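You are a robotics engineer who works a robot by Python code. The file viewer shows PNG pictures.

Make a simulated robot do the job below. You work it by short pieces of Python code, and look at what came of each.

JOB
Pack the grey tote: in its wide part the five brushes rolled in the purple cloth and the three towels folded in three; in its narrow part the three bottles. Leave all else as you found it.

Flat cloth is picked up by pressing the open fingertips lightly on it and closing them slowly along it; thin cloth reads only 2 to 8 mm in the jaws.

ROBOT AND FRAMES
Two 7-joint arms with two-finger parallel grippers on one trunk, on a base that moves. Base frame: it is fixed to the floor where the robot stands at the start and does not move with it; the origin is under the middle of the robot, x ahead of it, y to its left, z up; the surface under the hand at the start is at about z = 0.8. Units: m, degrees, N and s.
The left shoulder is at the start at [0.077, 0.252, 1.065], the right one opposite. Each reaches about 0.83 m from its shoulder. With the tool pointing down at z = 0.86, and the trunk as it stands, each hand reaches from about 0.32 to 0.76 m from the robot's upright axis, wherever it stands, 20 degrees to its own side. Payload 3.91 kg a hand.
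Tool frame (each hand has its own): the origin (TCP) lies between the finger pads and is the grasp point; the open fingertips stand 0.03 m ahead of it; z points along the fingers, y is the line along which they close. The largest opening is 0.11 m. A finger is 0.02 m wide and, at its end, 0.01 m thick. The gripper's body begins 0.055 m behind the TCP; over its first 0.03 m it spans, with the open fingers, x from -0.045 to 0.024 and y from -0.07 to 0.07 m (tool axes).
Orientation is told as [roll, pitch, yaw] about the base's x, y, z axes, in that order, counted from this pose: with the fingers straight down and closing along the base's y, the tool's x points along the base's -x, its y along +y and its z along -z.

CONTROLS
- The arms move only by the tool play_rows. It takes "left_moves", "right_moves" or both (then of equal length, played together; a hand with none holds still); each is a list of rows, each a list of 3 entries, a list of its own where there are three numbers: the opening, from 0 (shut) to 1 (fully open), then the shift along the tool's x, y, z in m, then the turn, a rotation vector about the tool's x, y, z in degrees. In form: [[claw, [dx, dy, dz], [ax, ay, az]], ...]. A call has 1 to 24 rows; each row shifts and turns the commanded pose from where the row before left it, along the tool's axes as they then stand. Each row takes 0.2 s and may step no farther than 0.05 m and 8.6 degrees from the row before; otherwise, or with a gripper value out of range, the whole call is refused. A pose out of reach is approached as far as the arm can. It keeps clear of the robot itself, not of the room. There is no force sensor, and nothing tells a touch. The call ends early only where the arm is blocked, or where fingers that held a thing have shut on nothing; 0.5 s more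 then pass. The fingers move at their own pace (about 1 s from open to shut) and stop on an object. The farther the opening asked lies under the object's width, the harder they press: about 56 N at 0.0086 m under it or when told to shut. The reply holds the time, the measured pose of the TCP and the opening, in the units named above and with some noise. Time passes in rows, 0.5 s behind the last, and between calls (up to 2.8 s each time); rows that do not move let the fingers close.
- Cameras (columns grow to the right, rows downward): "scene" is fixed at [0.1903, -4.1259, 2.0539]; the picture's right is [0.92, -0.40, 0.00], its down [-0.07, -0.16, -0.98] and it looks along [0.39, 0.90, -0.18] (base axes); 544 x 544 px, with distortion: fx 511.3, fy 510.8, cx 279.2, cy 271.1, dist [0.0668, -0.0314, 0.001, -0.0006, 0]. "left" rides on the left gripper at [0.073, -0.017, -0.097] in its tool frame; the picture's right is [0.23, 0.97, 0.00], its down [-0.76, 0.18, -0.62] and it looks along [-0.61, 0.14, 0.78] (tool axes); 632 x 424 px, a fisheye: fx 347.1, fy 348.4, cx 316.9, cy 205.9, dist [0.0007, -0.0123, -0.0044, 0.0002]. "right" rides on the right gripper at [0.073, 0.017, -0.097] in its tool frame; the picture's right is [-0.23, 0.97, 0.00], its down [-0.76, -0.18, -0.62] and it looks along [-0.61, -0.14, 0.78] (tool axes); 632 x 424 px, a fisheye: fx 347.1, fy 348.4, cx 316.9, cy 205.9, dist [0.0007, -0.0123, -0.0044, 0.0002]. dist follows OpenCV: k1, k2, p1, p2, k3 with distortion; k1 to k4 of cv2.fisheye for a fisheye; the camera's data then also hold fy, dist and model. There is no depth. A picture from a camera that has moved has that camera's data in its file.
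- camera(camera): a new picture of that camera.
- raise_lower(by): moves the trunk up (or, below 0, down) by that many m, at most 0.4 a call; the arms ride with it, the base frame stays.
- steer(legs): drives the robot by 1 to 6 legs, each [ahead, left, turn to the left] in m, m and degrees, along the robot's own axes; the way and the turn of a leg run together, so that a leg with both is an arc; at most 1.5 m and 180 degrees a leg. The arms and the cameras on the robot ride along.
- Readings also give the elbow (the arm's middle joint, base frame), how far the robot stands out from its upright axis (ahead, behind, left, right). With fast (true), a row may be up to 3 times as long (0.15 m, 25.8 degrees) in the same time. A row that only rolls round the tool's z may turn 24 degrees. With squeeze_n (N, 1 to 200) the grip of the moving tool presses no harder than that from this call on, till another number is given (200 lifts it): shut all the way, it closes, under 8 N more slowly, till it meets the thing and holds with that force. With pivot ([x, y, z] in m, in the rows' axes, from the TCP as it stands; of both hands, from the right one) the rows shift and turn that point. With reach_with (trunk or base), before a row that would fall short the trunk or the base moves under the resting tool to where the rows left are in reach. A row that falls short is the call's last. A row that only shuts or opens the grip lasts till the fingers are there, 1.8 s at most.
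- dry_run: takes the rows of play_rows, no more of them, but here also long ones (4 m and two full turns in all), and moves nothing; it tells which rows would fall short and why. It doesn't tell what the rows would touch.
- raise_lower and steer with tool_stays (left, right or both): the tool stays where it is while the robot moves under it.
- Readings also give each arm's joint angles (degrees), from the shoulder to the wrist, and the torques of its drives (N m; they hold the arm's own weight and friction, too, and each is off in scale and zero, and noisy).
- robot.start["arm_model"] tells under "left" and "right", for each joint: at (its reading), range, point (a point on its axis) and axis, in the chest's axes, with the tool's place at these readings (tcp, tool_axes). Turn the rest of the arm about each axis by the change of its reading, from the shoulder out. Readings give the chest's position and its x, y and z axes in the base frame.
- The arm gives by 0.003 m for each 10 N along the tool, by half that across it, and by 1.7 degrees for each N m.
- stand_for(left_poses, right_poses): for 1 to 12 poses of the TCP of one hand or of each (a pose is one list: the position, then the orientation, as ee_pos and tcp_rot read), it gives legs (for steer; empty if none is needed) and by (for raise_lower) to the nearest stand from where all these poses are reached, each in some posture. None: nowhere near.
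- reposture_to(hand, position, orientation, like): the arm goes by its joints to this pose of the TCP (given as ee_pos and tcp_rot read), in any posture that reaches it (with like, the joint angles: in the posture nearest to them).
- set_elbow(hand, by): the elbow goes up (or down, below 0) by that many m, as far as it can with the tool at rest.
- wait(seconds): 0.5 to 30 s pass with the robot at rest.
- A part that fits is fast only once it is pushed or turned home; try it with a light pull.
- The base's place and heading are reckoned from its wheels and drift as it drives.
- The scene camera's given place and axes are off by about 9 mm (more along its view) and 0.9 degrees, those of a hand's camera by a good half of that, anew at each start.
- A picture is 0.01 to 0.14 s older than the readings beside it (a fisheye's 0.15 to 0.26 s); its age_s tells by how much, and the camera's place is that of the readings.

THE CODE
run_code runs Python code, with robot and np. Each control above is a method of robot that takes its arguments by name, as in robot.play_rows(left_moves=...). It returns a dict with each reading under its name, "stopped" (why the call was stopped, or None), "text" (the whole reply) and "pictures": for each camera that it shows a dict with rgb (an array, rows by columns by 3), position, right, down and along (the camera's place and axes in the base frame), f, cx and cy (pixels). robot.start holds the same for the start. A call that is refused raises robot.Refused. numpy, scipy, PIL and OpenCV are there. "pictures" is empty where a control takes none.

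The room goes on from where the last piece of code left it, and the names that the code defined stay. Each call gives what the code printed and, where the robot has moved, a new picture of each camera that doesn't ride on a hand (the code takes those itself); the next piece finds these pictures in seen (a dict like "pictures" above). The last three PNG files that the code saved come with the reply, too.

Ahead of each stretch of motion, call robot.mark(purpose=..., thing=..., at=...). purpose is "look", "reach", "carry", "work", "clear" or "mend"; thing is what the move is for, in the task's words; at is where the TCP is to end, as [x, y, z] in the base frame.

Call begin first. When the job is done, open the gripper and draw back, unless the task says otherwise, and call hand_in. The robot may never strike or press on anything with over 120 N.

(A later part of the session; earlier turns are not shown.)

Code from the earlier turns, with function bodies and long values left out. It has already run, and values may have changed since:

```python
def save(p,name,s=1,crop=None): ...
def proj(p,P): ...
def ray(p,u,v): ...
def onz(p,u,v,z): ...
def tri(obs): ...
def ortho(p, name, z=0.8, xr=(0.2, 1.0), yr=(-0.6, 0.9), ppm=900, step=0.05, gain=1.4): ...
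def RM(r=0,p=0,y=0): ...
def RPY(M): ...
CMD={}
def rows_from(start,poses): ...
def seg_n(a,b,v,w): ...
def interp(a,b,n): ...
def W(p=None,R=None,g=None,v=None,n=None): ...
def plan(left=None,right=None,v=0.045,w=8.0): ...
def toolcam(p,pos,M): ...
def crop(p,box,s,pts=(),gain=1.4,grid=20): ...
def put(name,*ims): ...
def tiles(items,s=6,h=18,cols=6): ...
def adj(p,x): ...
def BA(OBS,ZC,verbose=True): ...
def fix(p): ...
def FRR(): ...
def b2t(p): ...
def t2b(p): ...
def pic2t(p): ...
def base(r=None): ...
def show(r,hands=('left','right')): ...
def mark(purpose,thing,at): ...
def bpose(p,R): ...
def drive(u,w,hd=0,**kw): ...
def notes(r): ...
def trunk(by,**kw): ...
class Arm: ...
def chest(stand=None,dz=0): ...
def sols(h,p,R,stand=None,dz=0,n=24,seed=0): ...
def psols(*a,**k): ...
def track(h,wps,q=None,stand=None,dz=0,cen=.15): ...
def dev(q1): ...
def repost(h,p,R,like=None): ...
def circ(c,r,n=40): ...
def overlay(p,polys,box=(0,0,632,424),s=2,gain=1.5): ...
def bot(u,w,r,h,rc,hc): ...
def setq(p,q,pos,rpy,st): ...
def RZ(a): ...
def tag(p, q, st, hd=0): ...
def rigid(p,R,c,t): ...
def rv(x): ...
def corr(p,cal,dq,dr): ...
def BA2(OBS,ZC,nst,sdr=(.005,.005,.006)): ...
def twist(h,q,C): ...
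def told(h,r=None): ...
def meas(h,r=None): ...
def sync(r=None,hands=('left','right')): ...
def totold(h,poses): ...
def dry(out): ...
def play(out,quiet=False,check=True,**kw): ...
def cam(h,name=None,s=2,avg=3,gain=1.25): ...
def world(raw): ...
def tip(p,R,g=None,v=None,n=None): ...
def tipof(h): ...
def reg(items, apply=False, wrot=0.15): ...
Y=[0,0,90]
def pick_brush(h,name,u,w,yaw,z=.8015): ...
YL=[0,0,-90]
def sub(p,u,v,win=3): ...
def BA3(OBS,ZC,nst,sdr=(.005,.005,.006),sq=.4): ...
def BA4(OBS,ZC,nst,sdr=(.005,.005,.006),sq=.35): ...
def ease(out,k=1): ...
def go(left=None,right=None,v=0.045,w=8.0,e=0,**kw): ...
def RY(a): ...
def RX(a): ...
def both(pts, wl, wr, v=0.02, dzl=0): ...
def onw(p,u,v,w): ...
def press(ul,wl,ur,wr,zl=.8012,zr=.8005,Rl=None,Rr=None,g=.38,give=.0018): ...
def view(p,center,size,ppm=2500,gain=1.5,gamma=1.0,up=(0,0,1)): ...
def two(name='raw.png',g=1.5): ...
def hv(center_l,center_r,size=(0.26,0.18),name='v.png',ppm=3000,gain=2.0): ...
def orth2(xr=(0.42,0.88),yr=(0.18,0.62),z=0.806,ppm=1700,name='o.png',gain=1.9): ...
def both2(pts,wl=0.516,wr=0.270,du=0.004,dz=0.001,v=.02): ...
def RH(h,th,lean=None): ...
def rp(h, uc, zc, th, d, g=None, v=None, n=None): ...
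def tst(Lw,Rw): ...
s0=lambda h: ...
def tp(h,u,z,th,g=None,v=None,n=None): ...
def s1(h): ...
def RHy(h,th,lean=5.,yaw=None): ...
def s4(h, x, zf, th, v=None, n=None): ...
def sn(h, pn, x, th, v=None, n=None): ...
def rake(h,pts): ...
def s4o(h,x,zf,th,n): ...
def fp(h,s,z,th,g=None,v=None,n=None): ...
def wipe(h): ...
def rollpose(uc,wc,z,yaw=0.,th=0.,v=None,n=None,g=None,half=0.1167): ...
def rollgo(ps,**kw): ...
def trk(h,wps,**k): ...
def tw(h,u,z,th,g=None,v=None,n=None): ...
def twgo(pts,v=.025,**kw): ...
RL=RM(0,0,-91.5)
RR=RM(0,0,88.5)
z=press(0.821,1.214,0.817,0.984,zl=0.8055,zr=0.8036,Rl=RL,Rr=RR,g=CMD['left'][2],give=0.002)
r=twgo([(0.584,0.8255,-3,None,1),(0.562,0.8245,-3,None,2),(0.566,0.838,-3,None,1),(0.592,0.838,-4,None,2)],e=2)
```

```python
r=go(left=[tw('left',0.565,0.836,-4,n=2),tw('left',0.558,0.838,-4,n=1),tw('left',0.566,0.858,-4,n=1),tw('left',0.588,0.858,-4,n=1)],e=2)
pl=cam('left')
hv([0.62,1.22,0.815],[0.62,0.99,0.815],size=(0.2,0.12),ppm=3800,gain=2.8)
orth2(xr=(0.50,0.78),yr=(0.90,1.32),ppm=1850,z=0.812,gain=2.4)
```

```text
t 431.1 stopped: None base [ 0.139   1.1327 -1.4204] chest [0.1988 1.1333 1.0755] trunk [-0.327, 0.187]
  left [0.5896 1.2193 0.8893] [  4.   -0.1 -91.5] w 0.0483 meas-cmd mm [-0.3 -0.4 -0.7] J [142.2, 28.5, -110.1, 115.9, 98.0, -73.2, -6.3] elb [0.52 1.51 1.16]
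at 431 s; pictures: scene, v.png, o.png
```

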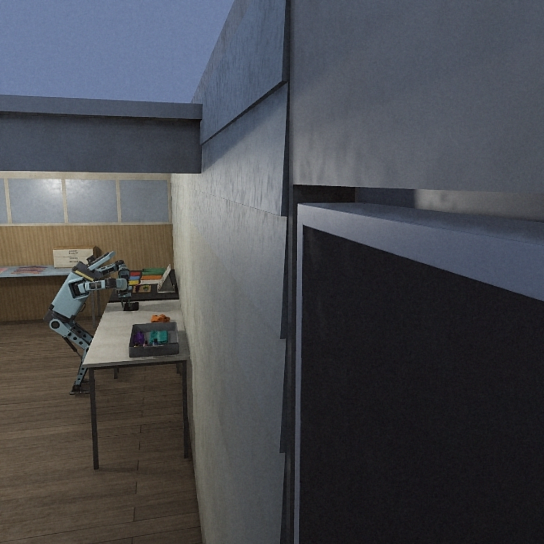

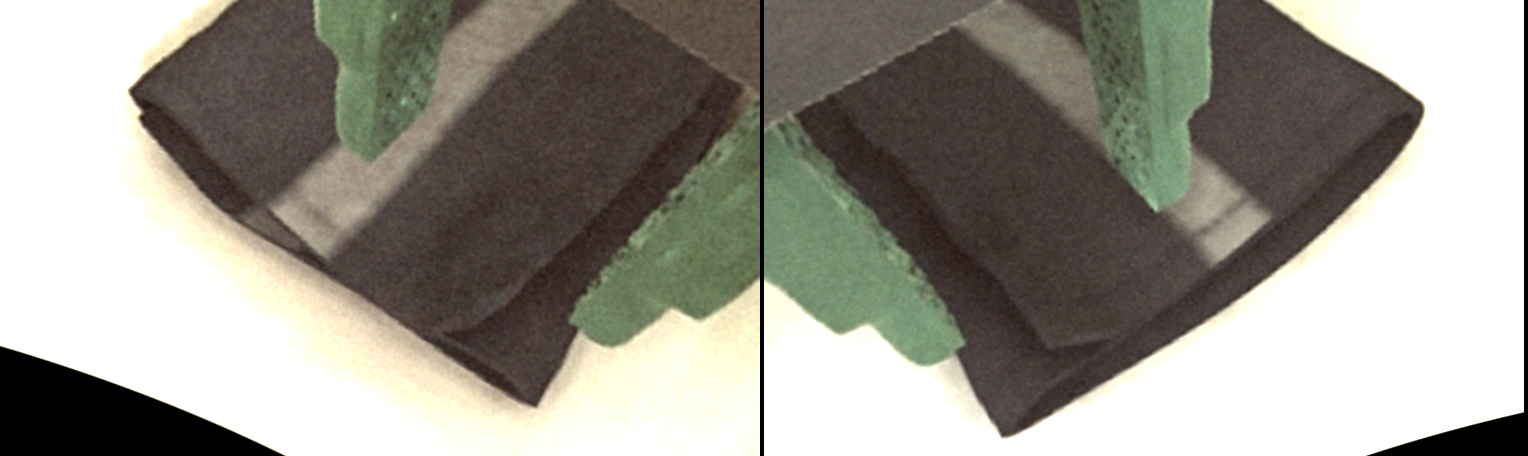

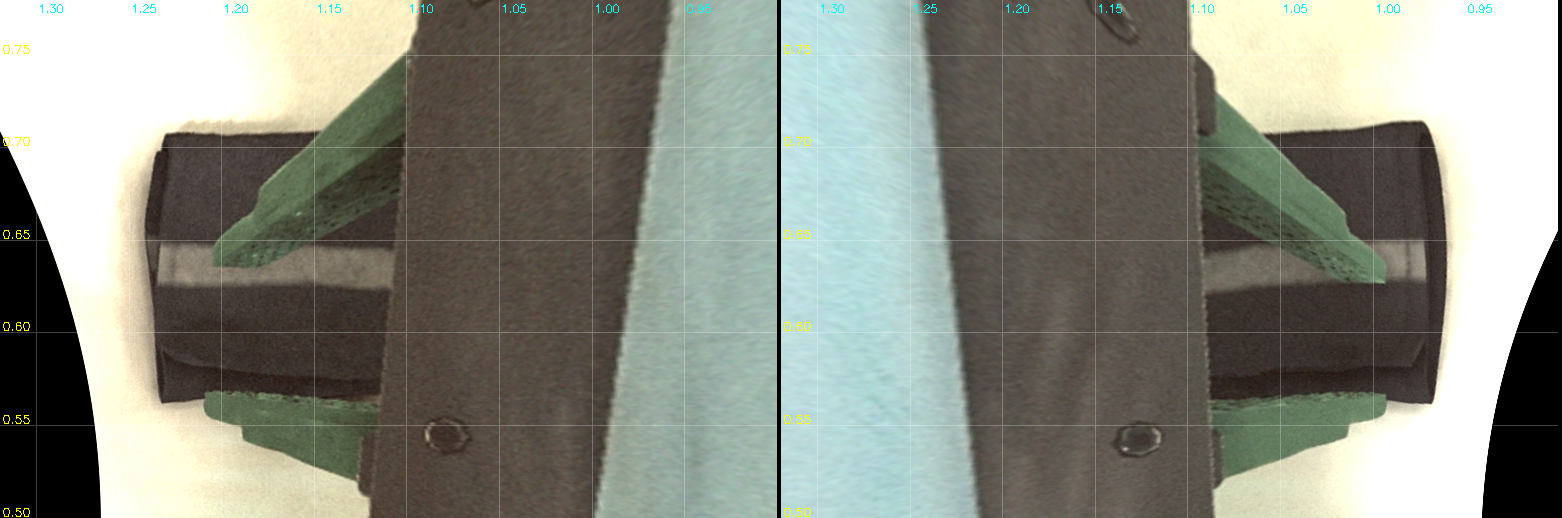

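```python
TW=dict(yaw=-0.5,wl=1.211,wr=0.991,u0=0.595,dul=0.001)
mark('reach','black towel',[0.595,0.991,0.838])
r=twgo([(0.595,0.824,-4,None,None,0.018),(0.595,0.8078,-4,None,None,0.007)],squeeze_n=200)
print(tipof('left'),tipof('right'))
r=twgo([(0.612,0.8080,-6,0,9),(0.612,0.8080,-6,0,1)],squeeze_n=25)
pl=cam('left'); pr=cam('right')
hv([0.61,1.21,0.815],[0.61,0.99,0.815],size=(0.15,0.10),ppm=5000,gain=2.8)
```

```text
t 432.4 stopped: None base [ 0.139   1.1327 -1.4204] chest [0.1984 1.1333 1.075 ] trunk [-0.327, 0.187]
  left [0.5942 1.2098 0.8424] [  4.2   0.  -90.6] w 0.048 meas-cmd mm [ 0.2 -1.2  2.7] J [137.8, 25.5, -113.5, 113.9, 92.6, -69.2, -3.4] elb [0.53 1.5  1.14]
  right [0.5927 0.9911 0.8399] [-4.3  0.1 89.3] w 0.0483 meas-cmd mm [-0.2  0.1  2.1] J [133.7, 34.5, -109.6, 116.5, 88.9, -72.3, -9.4] elb [0.49 0.71 1.11]
[0.5963 1.2098 0.8125] [0.5949 0.9911 0.81  ]
t 435.2 stopped: None base [ 0.139   1.1327 -1.4204] chest [0.1984 1.133  1.0744] trunk [-0.327, 0.187]
  left [0.6099 1.2092 0.8428] [  6.1  -0.2 -90.6] w 0.0076 meas-cmd mm [ 0.1 -1.7  3. ] J [137.5, 25.4, -113.4, 111.9, 91.1, -69.1, -4.5] elb [0.53 1.5  1.14]
  right [0.6077 0.9912 0.8395] [-6.1  0.2 89.3] w 0.0127 meas-cmd mm [-1.2  0.4  1.6] J [134.4, 33.6, -110.6, 114.5, 87.9, -71.2, -10.3] elb [0.49 0.71 1.12]
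at 435 s; pictures: scene, v.png
```

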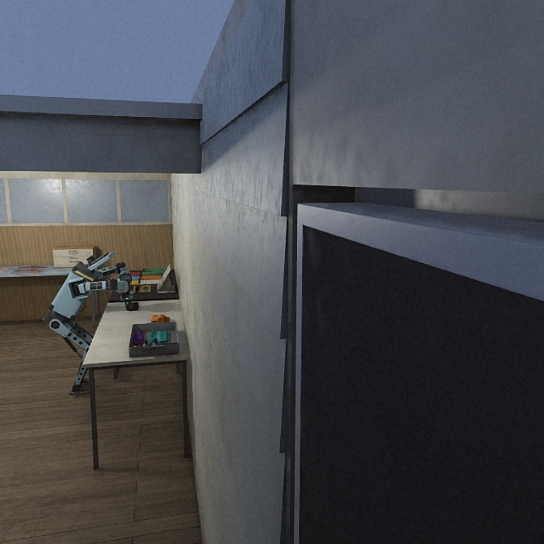

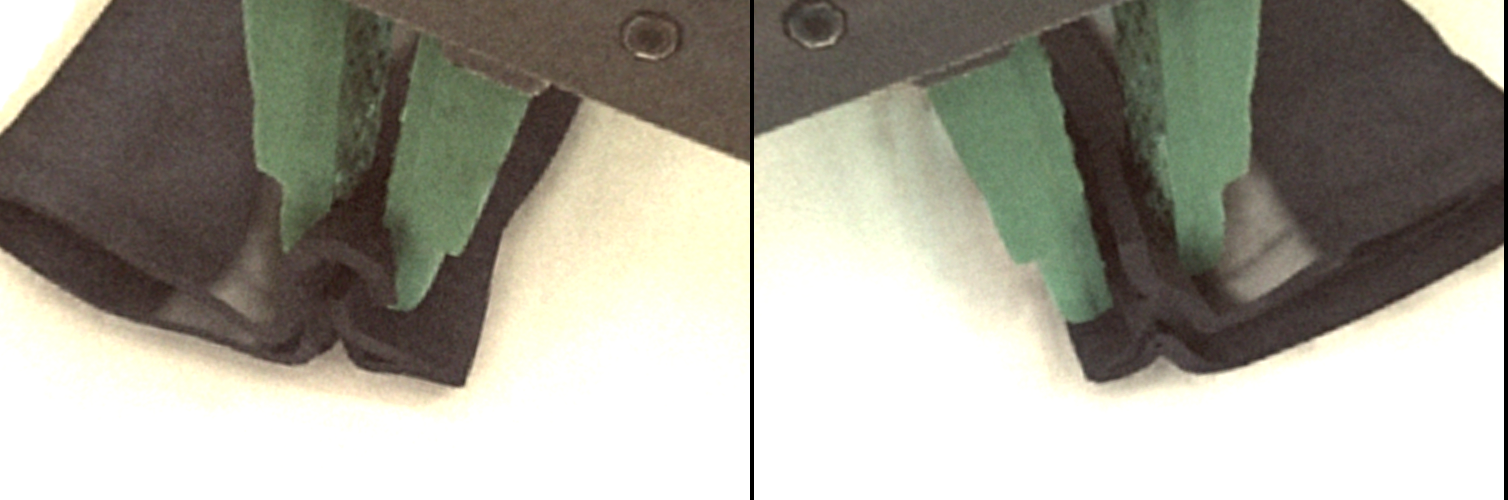

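```python
mark('carry','black towel',[0.86,-0.11,0.865])
r=twgo([(0.617,0.835,-6,None,None,0.015),(0.645,0.885,-8)],v=.025,e=2)
pl=cam('left'); pr=cam('right')
hv([0.65,1.21,0.86],[0.65,0.99,0.86],size=(0.17,0.14),ppm=4500,gain=2.8)
```

```text
t 436.9 stopped: None base [ 0.139   1.1327 -1.4204] chest [0.1991 1.1333 1.0744] trunk [-0.327, 0.187]
  left [0.6418 1.2102 0.9163] [  7.9  -0.1 -90.4] w 0.0071 meas-cmd mm [-0.  -0.4 -0.4] J [143.5, 26.0, -108.6, 106.5, 98.5, -74.9, -11.6] elb [0.52 1.5  1.17]
  right [0.6408 0.9911 0.9147] [-7.9  0.1 89.5] w 0.0123 meas-cmd mm [-0.   0.5  0. ] J [140.9, 33.2, -105.8, 108.7, 95.9, -76.6, -17.2] elb [0.49 0.72 1.15]
at 437 s; pictures: scene, v.png
```

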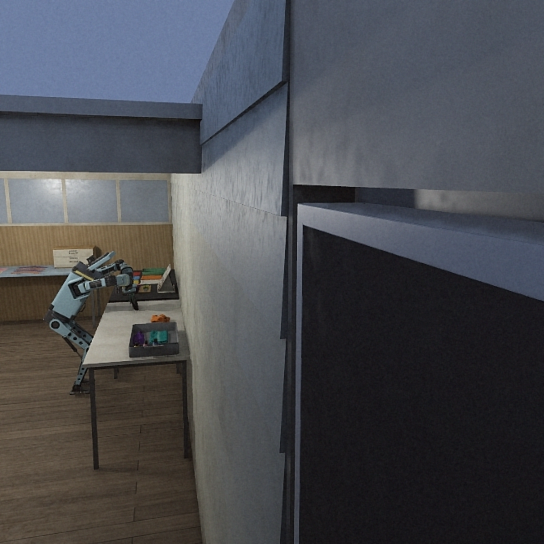

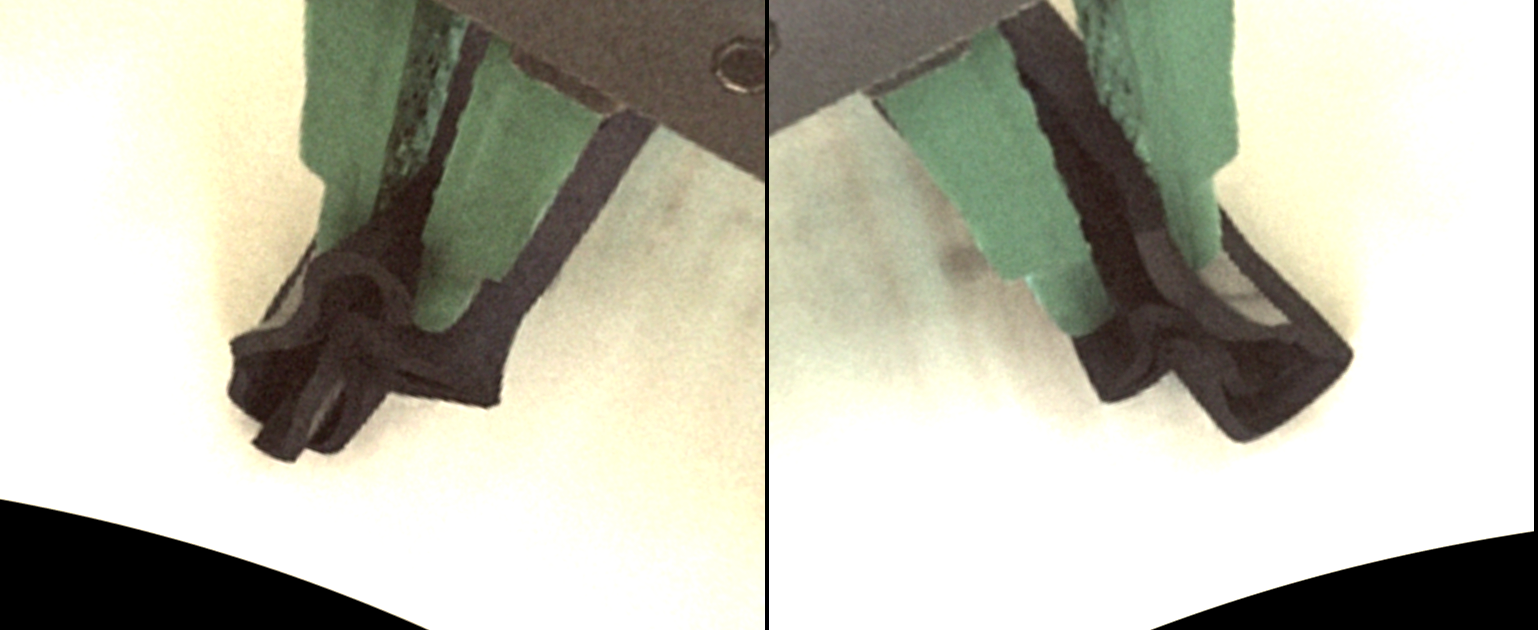

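```python
r=twgo([(0.70,0.955,-14),(0.755,1.017,-22)],v=.03,e=2)
pl=cam('left',avg=1); pr=cam('right',avg=1)
hv([0.765,1.21,0.99],[0.765,0.99,0.99],size=(0.17,0.16),ppm=4200,gain=2.6)
```

```text
t 439.0 stopped: None base [ 0.139   1.1327 -1.4204] chest [0.1989 1.1332 1.076 ] trunk [-0.327, 0.187]
  left [0.7451 1.2088 1.0463] [ 21.8  -0.  -90.6] w 0.0069 meas-cmd mm [ 0.3 -0.9 -0.5] J [151.0, 21.1, -104.3, 85.8, 97.7, -79.3, -26.0] elb [0.51 1.47 1.21]
  right [0.7441 0.9896 1.0451] [-22.1   0.1  89.5] w 0.0123 meas-cmd mm [ 0.4 -0.1  0.2] J [148.2, 27.4, -100.4, 88.4, 94.4, -80.0, -30.6] elb [0.49 0.75 1.2 ]
at 440 s; pictures: scene, v.png
```

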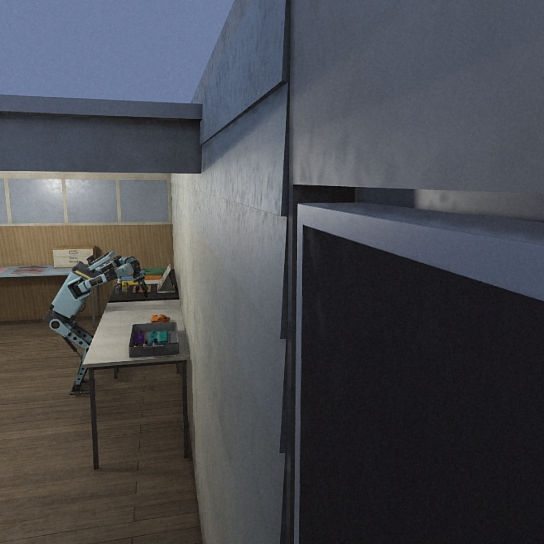

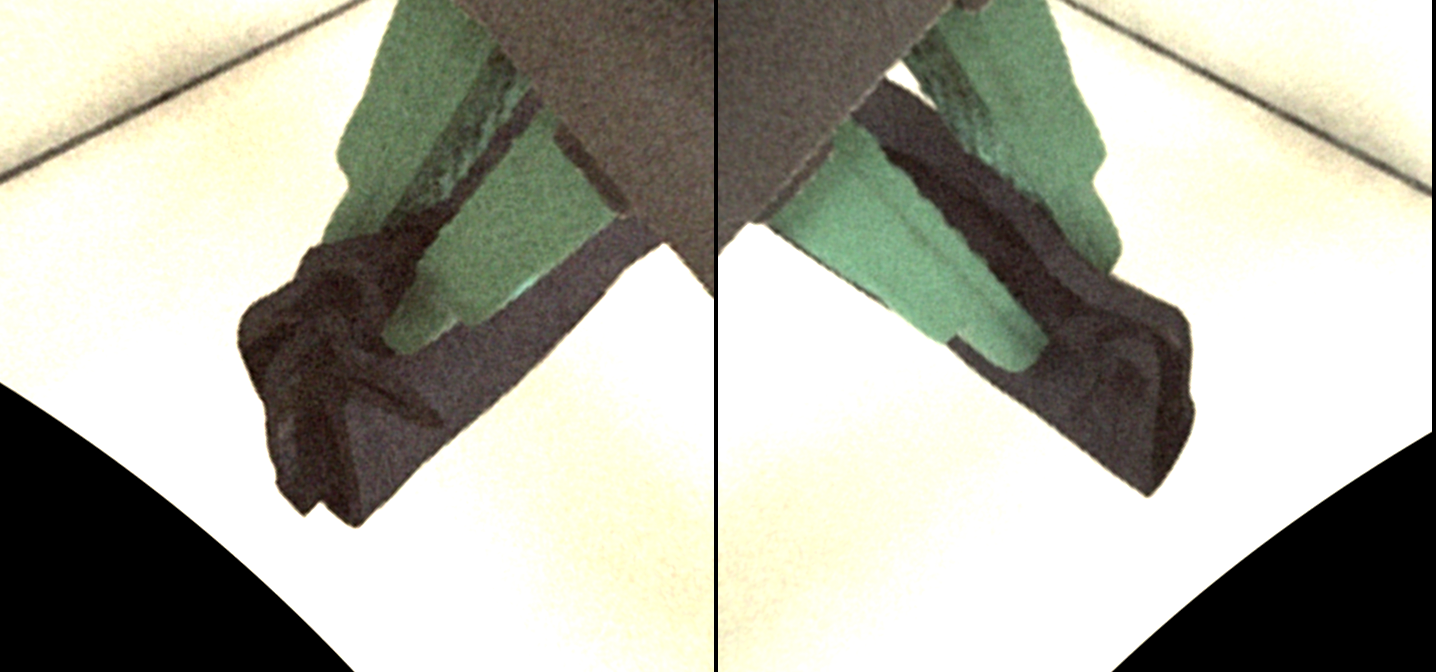

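```python
r=drive(0.20,0.03,0)
pl=cam('left'); pr=cam('right')
print(tipof('left'),tipof('right'))
orth2(xr=(0.66,1.06),yr=(-0.2,0.24),ppm=1750,z=0.825,gain=1.9)
two(g=1.8)
```

```text
t 450.0 stopped: None base [ 0.1826  0.016  -1.3204] chest [0.2434 0.0153 1.0759] trunk [-0.328, 0.186]
  left [0.7895 0.0901 1.0462] [ 21.8  -0.  -90.7] w 0.0069 meas-cmd mm [0. 0. 0.] J [151.0, 21.1, -104.3, 85.9, 97.7, -79.3, -26.0] elb [0.55 0.35 1.21]
  right [ 0.7881 -0.1293  1.0449] [-22.1   0.1  89.4] w 0.0123 meas-cmd mm [0. 0. 0.] J [148.2, 27.4, -100.4, 88.4, 94.5, -80.0, -30.6] elb [ 0.53 -0.37  1.2 ]
[0.8006 0.0899 1.0184] [ 0.7994 -0.1294  1.0171]
at 450 s; pictures: scene, o.png, raw.png
```

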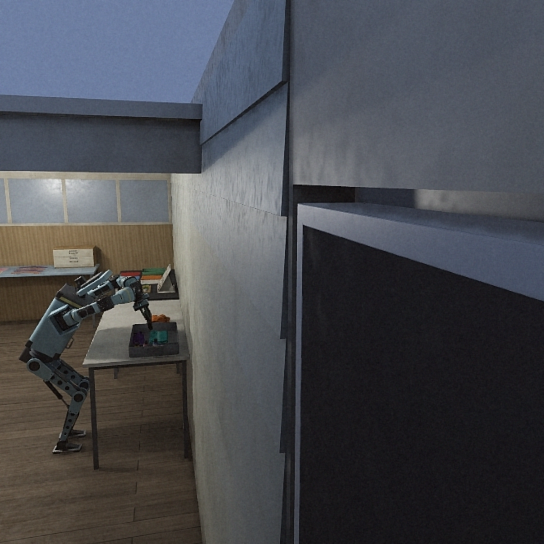

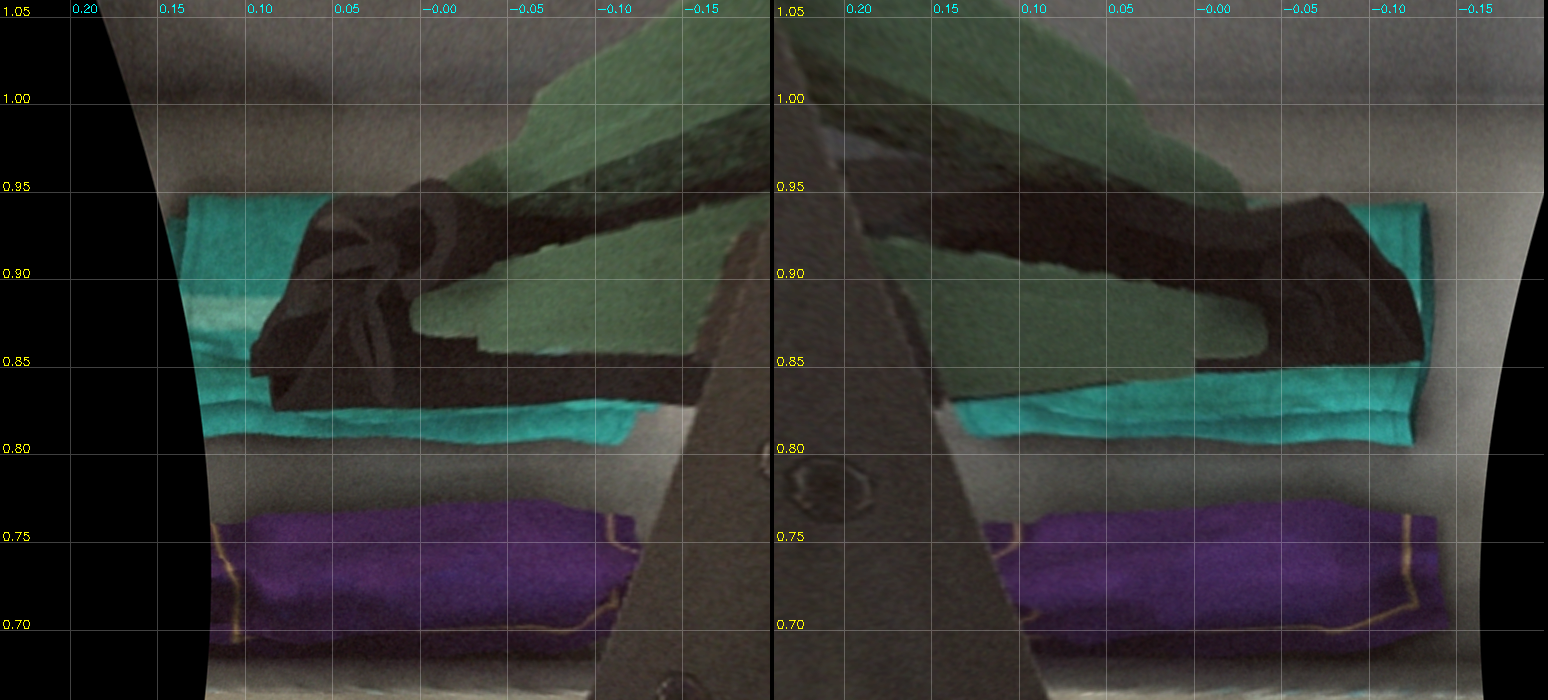

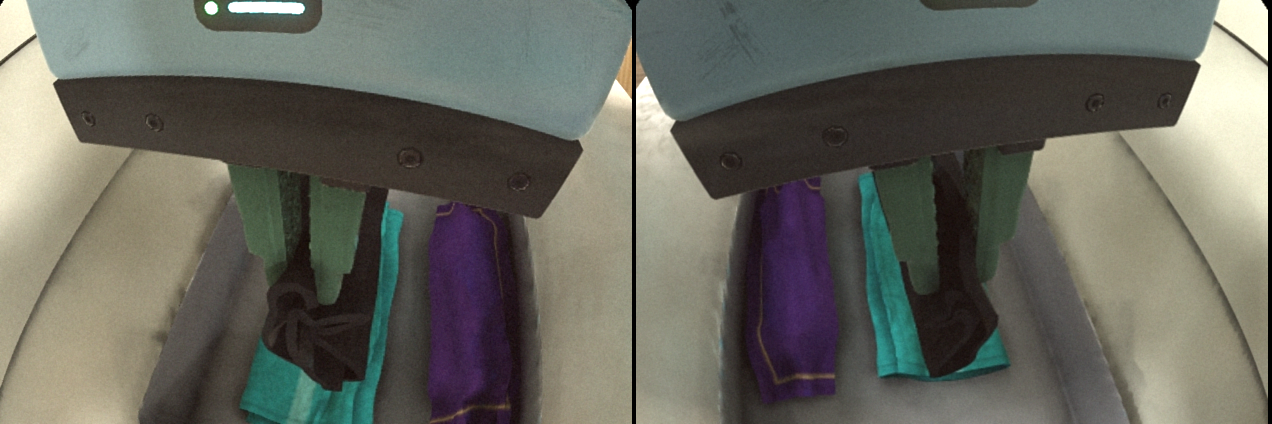

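```python
TW=dict(yaw=0.,wl=0.1135,wr=-0.1058,u0=0.82,dul=0.002)
mark('carry','black towel',[0.84,-0.106,0.865])
r=twgo([(0.87,0.985,-24),(0.920,0.948,-26),(0.918,0.930,-25,None,None,0.012),(0.897,0.918,-22),(0.872,0.900,-18),(0.855,0.877,-14),(0.846,0.853,-10),(0.844,0.8350,-7,None,None,0.01)],v=.02,e=2)
pl=cam('left'); pr=cam('right')
hv([0.875,0.115,0.83],[0.875,-0.105,0.83],size=(0.22,0.13),ppm=3500,gain=2.4)
```

```text
t 454.7 stopped: None base [ 0.1826  0.016  -1.3204] chest [0.2424 0.0151 1.0767] trunk [-0.328, 0.186]
  left [0.8419 0.1132 0.8692] [  7.4  -0.1 -90.2] w 0.0064 meas-cmd mm [-0.4 -0.3  2.4] J [130.3, 15.8, -107.2, 65.0, 98.3, -75.2, -40.7] elb [0.59 0.32 1.1 ]
  right [ 0.8396 -0.1054  0.8658] [-7.2 -0.3 90.1] w 0.012 meas-cmd mm [-0.7  0.4  1. ] J [127.4, 14.5, -102.5, 62.5, 95.4, -76.0, -43.9] elb [ 0.58 -0.3   1.09]
at 455 s; pictures: scene, v.png
```

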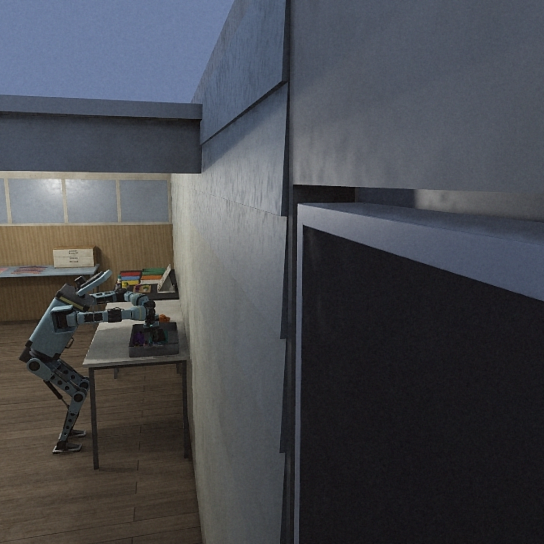

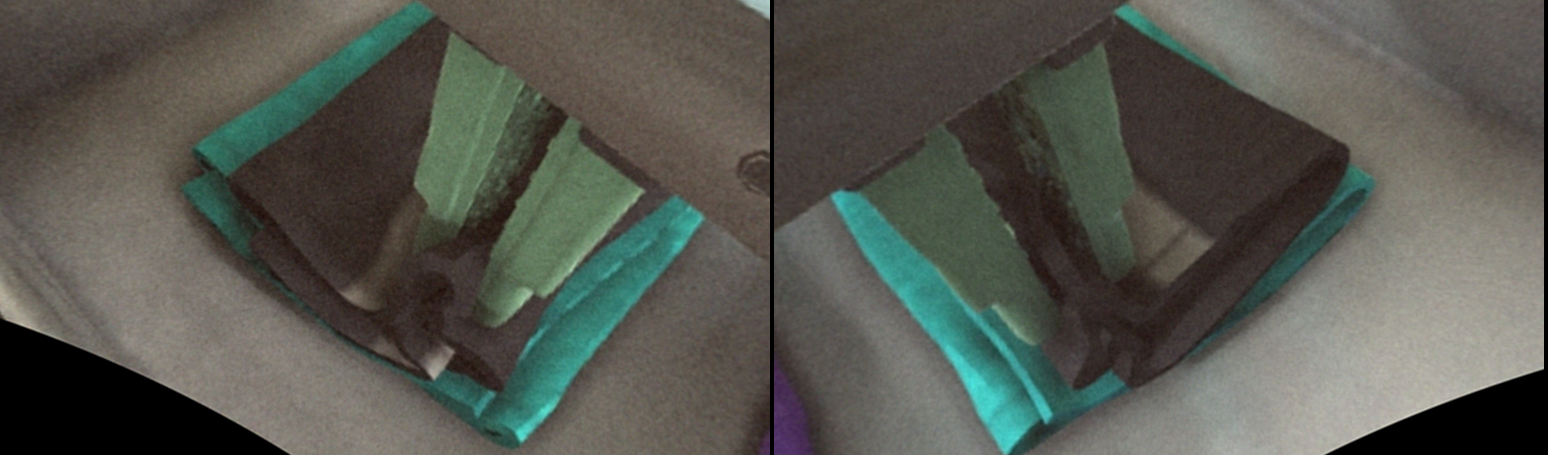

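```python
mark('clear','black towel',[0.78,-0.106,0.96])
r=twgo([(0.824,0.8365,-5,0.05/0.11,5),(0.819,0.846,-4,None,2),(0.798,0.851,-4,None,2),(0.790,0.885,-4),(0.78,0.93,-4)],v=.03,e=2,squeeze_n=200)
pl=cam('left',avg=5); pr=cam('right',avg=5)
hv([0.87,0.10,0.83],[0.87,-0.09,0.83],size=(0.22,0.16),ppm=3500,gain=2.6)
orth2(xr=(0.66,1.02),yr=(-0.2,0.22),ppm=1850,z=0.832,gain=2.6)
```

```text
t 458.3 stopped: None base [ 0.1826  0.016  -1.3204] chest [0.2432 0.015  1.0757] trunk [-0.328, 0.186]
  left [0.7797 0.1132 0.9621] [  4.2   0.1 -90.1] w 0.0496 meas-cmd mm [-0.2 -0.3  0.2] J [141.3, 21.8, -104.7, 80.0, 105.5, -84.0, -32.9] elb [0.57 0.35 1.16]
  right [ 0.7771 -0.1054  0.96  ] [-4.1 -0.  90.2] w 0.05 meas-cmd mm [-0.8  0.4  0.1] J [138.3, 20.9, -100.3, 78.3, 102.9, -85.2, -35.7] elb [ 0.56 -0.34  1.15]
at 458 s; pictures: scene, v.png, o.png
```

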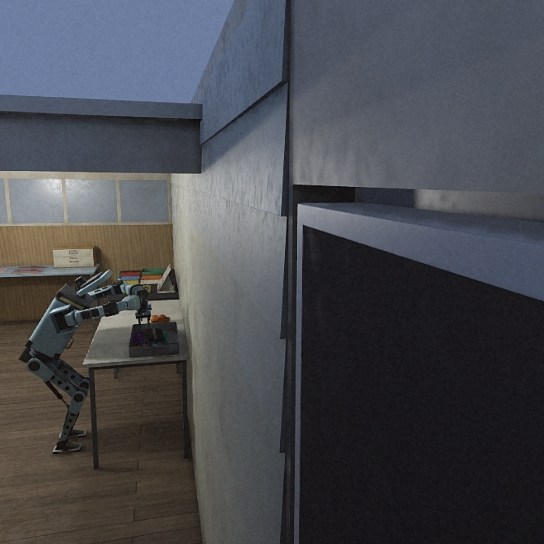

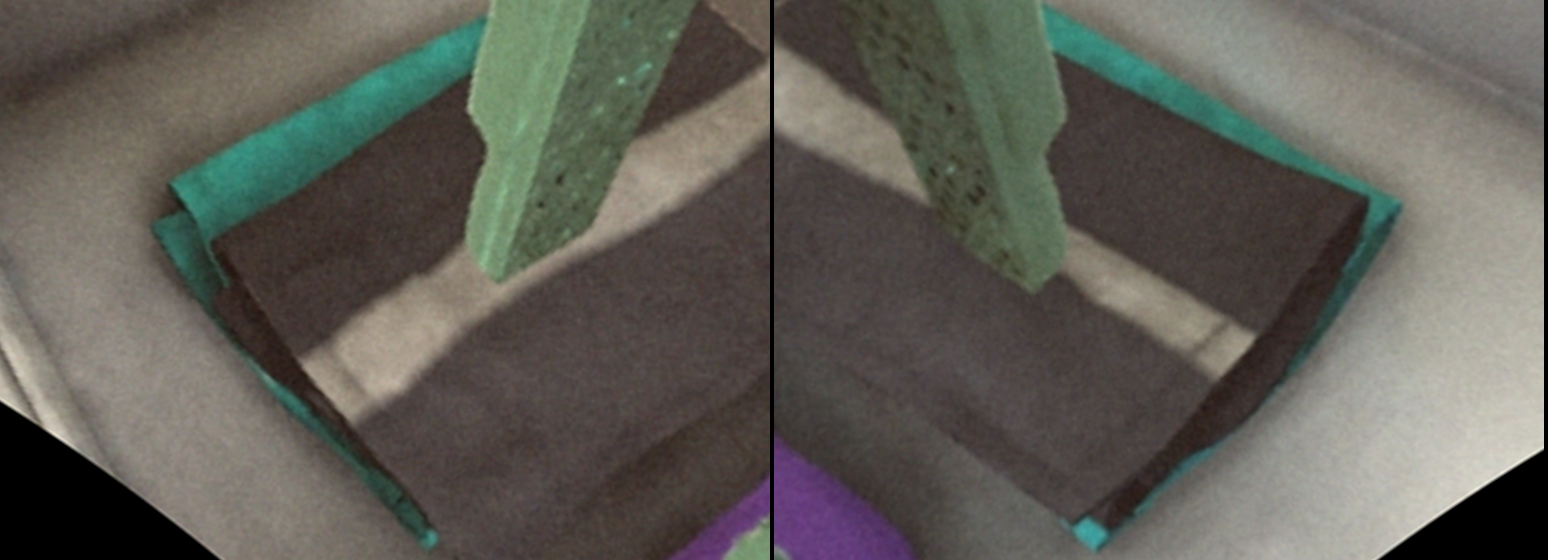

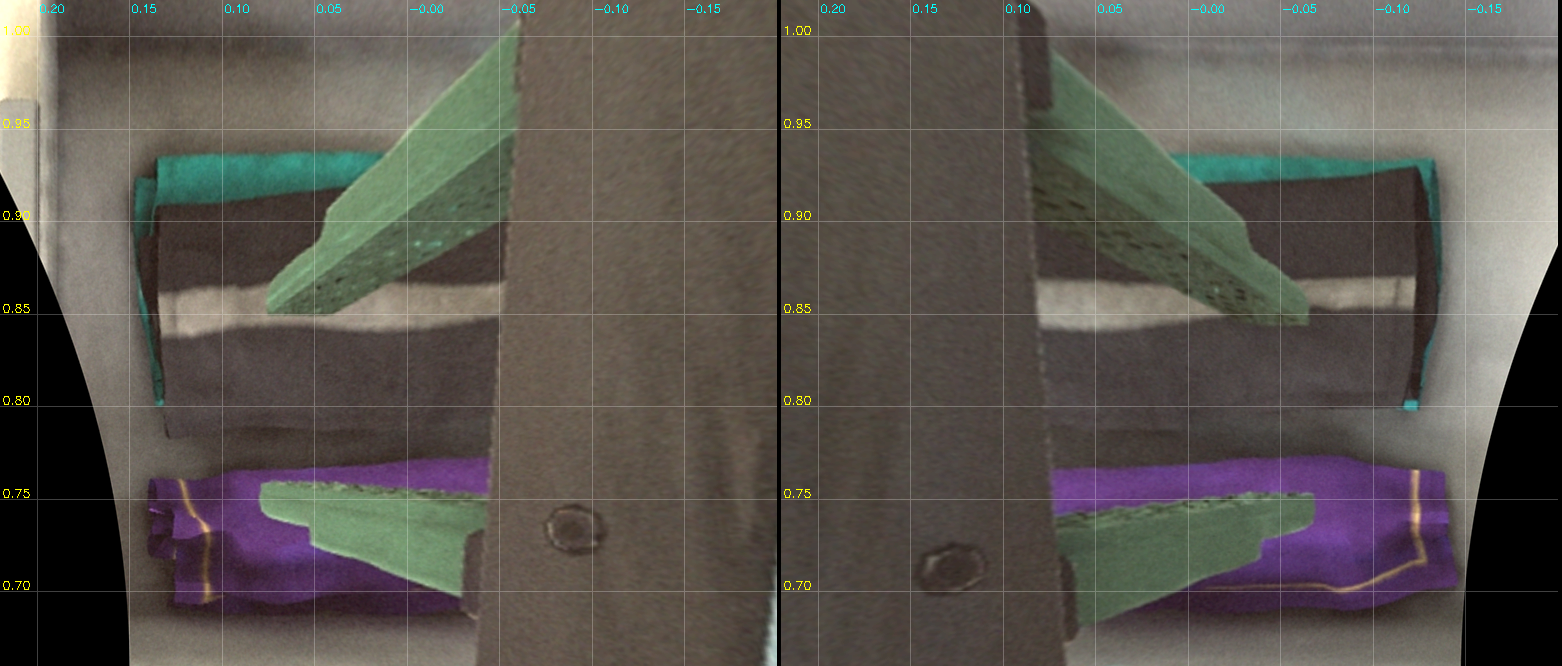

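```python
pl=cam('left',avg=12); pr=cam('right',avg=12)
put('v.png',view(pl,[0.85,0.135,0.83],(0.19,0.07),8000,4.0,up=(0,-1,0)))
put('v2.png',view(pr,[0.86,-0.125,0.83],(0.19,0.07),8000,4.0,up=(0,1,0)))
```

```text
at 458 s; pictures: v.png, v2.png
```

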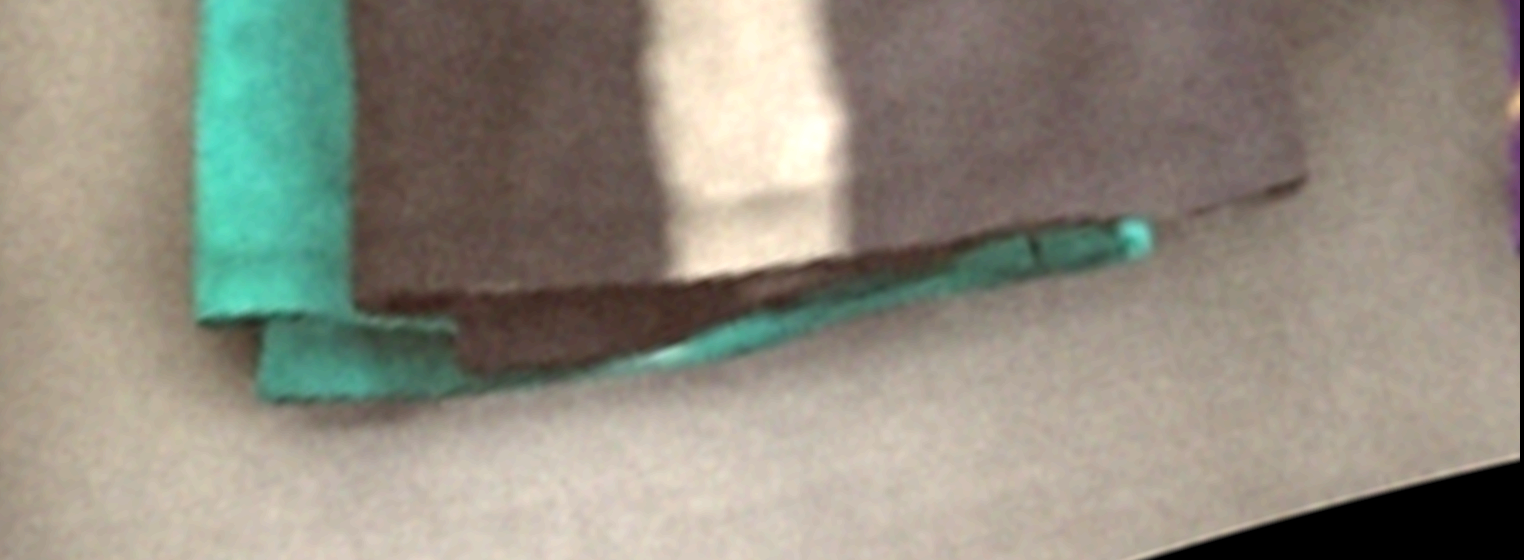

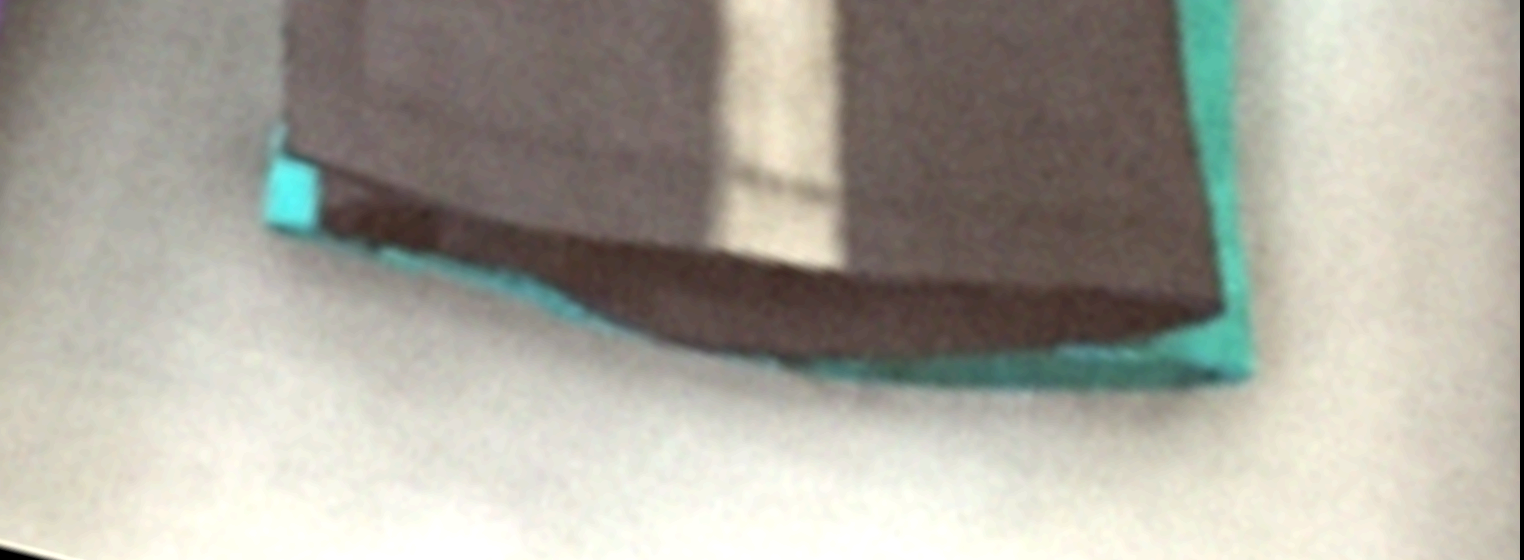

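```python
mark('look','black towel',[0.835,0.165,0.925])
r=go(left=[tip([0.835,0.152,0.898],RHy('left',0,20.,0),0.9,v=.03)],e=2)
pl=cam('left',avg=12)
put('v.png',view(pl,[0.85,0.135,0.83],(0.19,0.09),8000,4.0))
```

```text
t 459.8 stopped: None base [ 0.1826  0.016  -1.3204] chest [0.2433 0.0151 1.0759] trunk [-0.328, 0.186]
  left [0.8351 0.1627 0.9263] [  0.1 -20.  -90.1] w 0.0988 meas-cmd mm [0.1 0.4 0.1] J [130.5, 28.8, -98.4, 65.6, 114.8, -77.1, -54.2] elb [0.57 0.39 1.11]
at 460 s; pictures: scene, v.png
```

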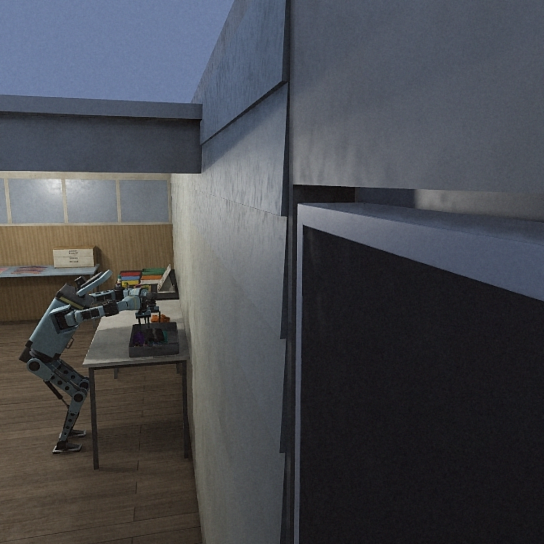

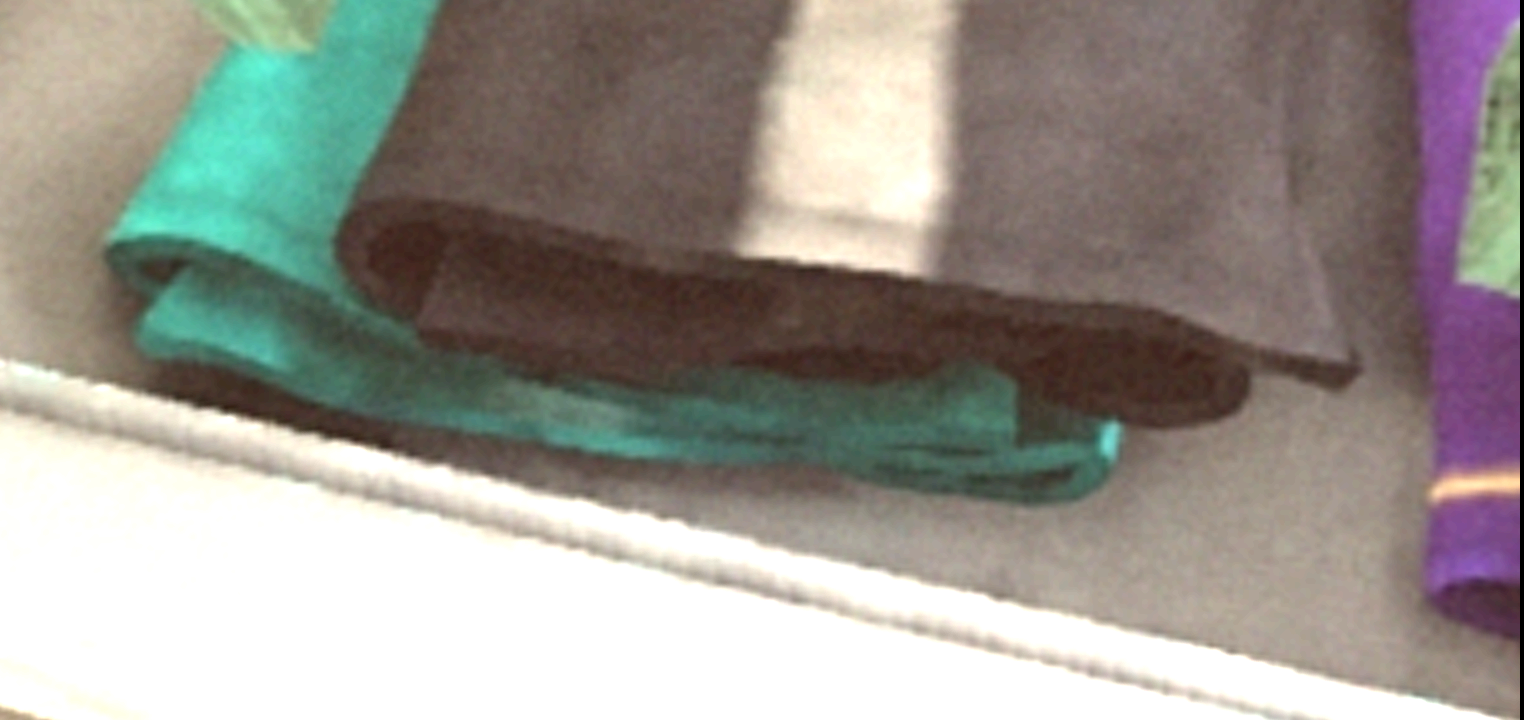

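```python
mark('reach','orange towel',[0.86,0.41,0.84])
b=base()
r=go(left=[tip([0.80,b[1]+0.125,0.99],RY(-18)@RM(*YL),0.7)],right=[tip([0.80,b[1]-0.125,0.99],RY(-18)@RM(*Y),0.7)],e=1)
r=drive(0.19,0.52,0)
pl=cam('left',avg=5); pr=cam('right',avg=5)
orth2(xr=(0.72,1.12),yr=(0.3,0.72),ppm=1850,z=0.82,gain=1.4)
two(g=1.3)
```

```text
t 461.2 stopped: None base [ 0.1826  0.016  -1.3204] chest [0.2432 0.0151 1.0753] trunk [-0.328, 0.186]
  left [0.7903 0.141  1.0189] [ 18.2  -0.1 -90. ] w 0.0778 meas-cmd mm [-0.5  0.   0.4] J [148.4, 28.2, -104.7, 88.9, 97.5, -79.8, -29.4] elb [0.55 0.39 1.19]
  right [ 0.7897 -0.1091  1.0185] [-18.1   0.   90.1] w 0.076 meas-cmd mm [-1.  -0.1  0. ] J [145.0, 23.9, -100.0, 85.0, 95.8, -80.7, -31.3] elb [ 0.54 -0.35  1.18]
t 466.0 stopped: None base [ 0.192   0.5242 -0.0204] chest [0.2514 0.5272 1.0751] trunk [-0.328, 0.187]
  left [0.7954 0.6663 1.0187] [ 18.   -0.1 -88.6] w 0.0778 meas-cmd mm [0. 0. 0.] J [148.4, 28.2, -104.7, 88.8, 97.6, -79.9, -29.4] elb [0.55 0.91 1.19]
  right [0.801  0.4162 1.0186] [-18.1   0.1  91.5] w 0.076 meas-cmd mm [0. 0. 0.] J [144.9, 23.9, -100.0, 84.9, 95.8, -80.7, -31.3] elb [0.56 0.17 1.18]
at 466 s; pictures: scene, o.png, raw.png
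```

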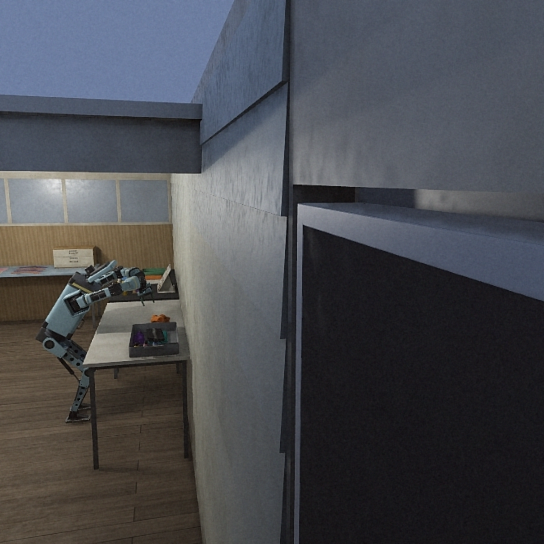

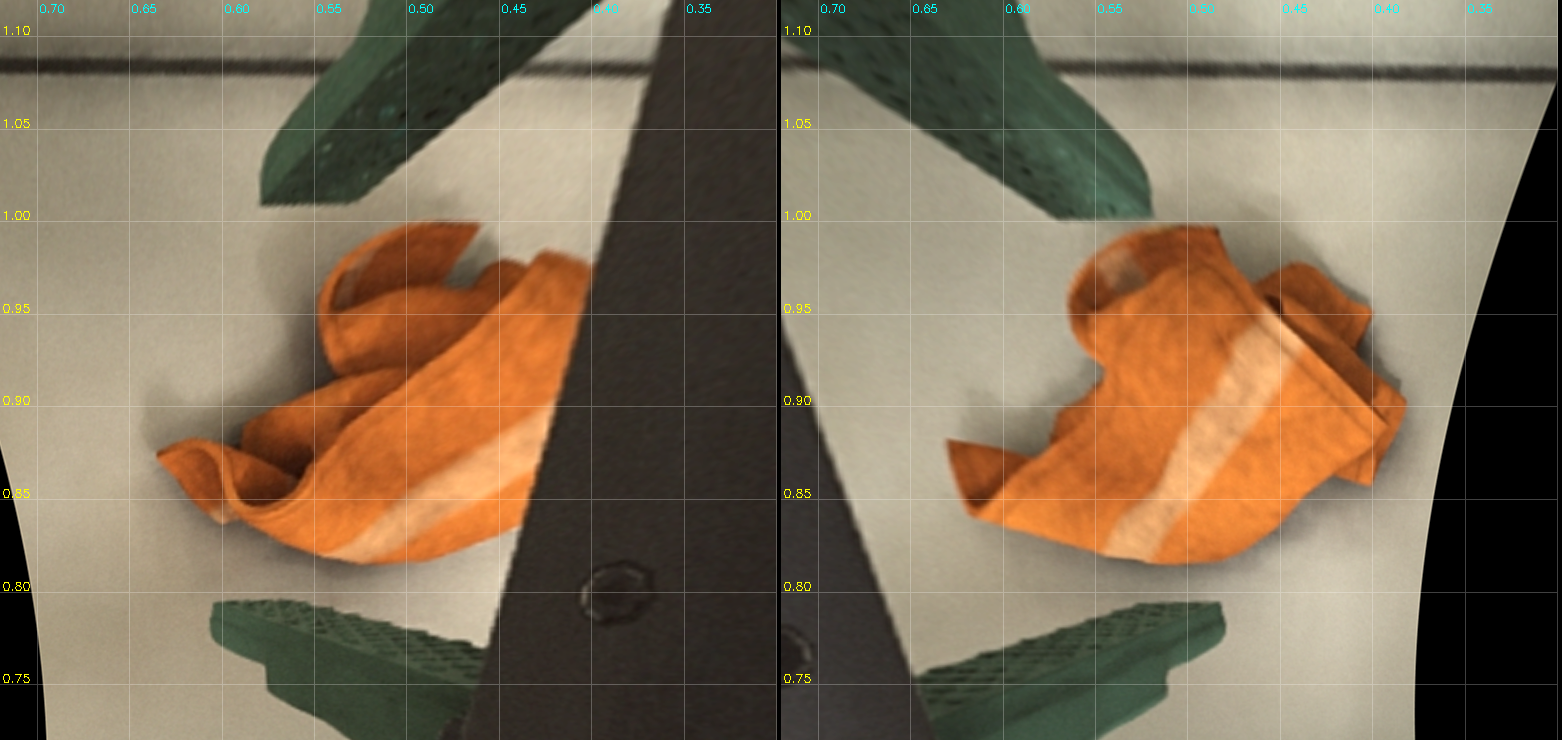

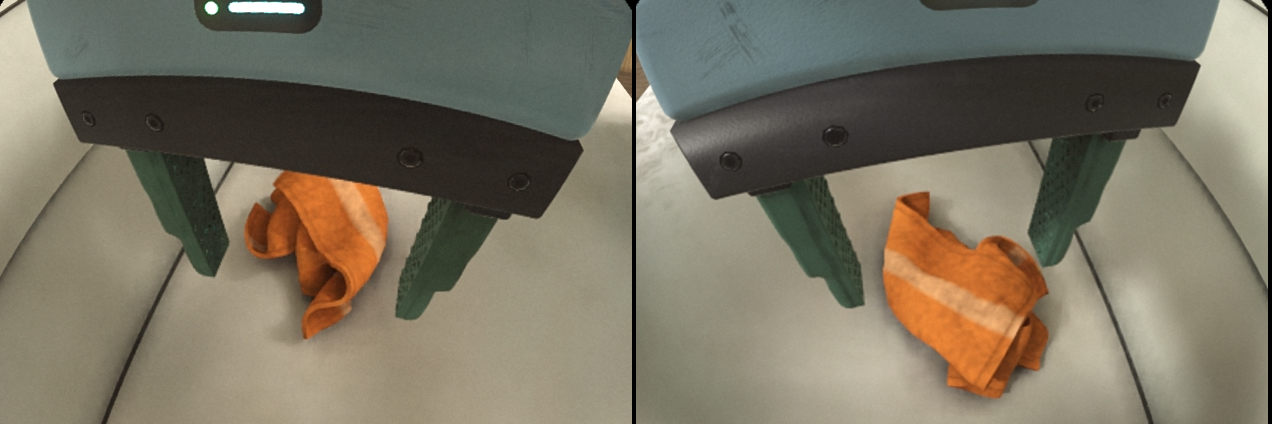

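```python
pl=cam('left',avg=10); pr=cam('right',avg=10)
def fl(p): return p
a=crop(pl,(215,65,405,270),4.5,gain=1.4,grid=20)
b=crop(pr,(205,10,405,250),4.0,gain=1.4,grid=20)
put('v.png',a,b)
```

```text
at 466 s; pictures: v.png
```

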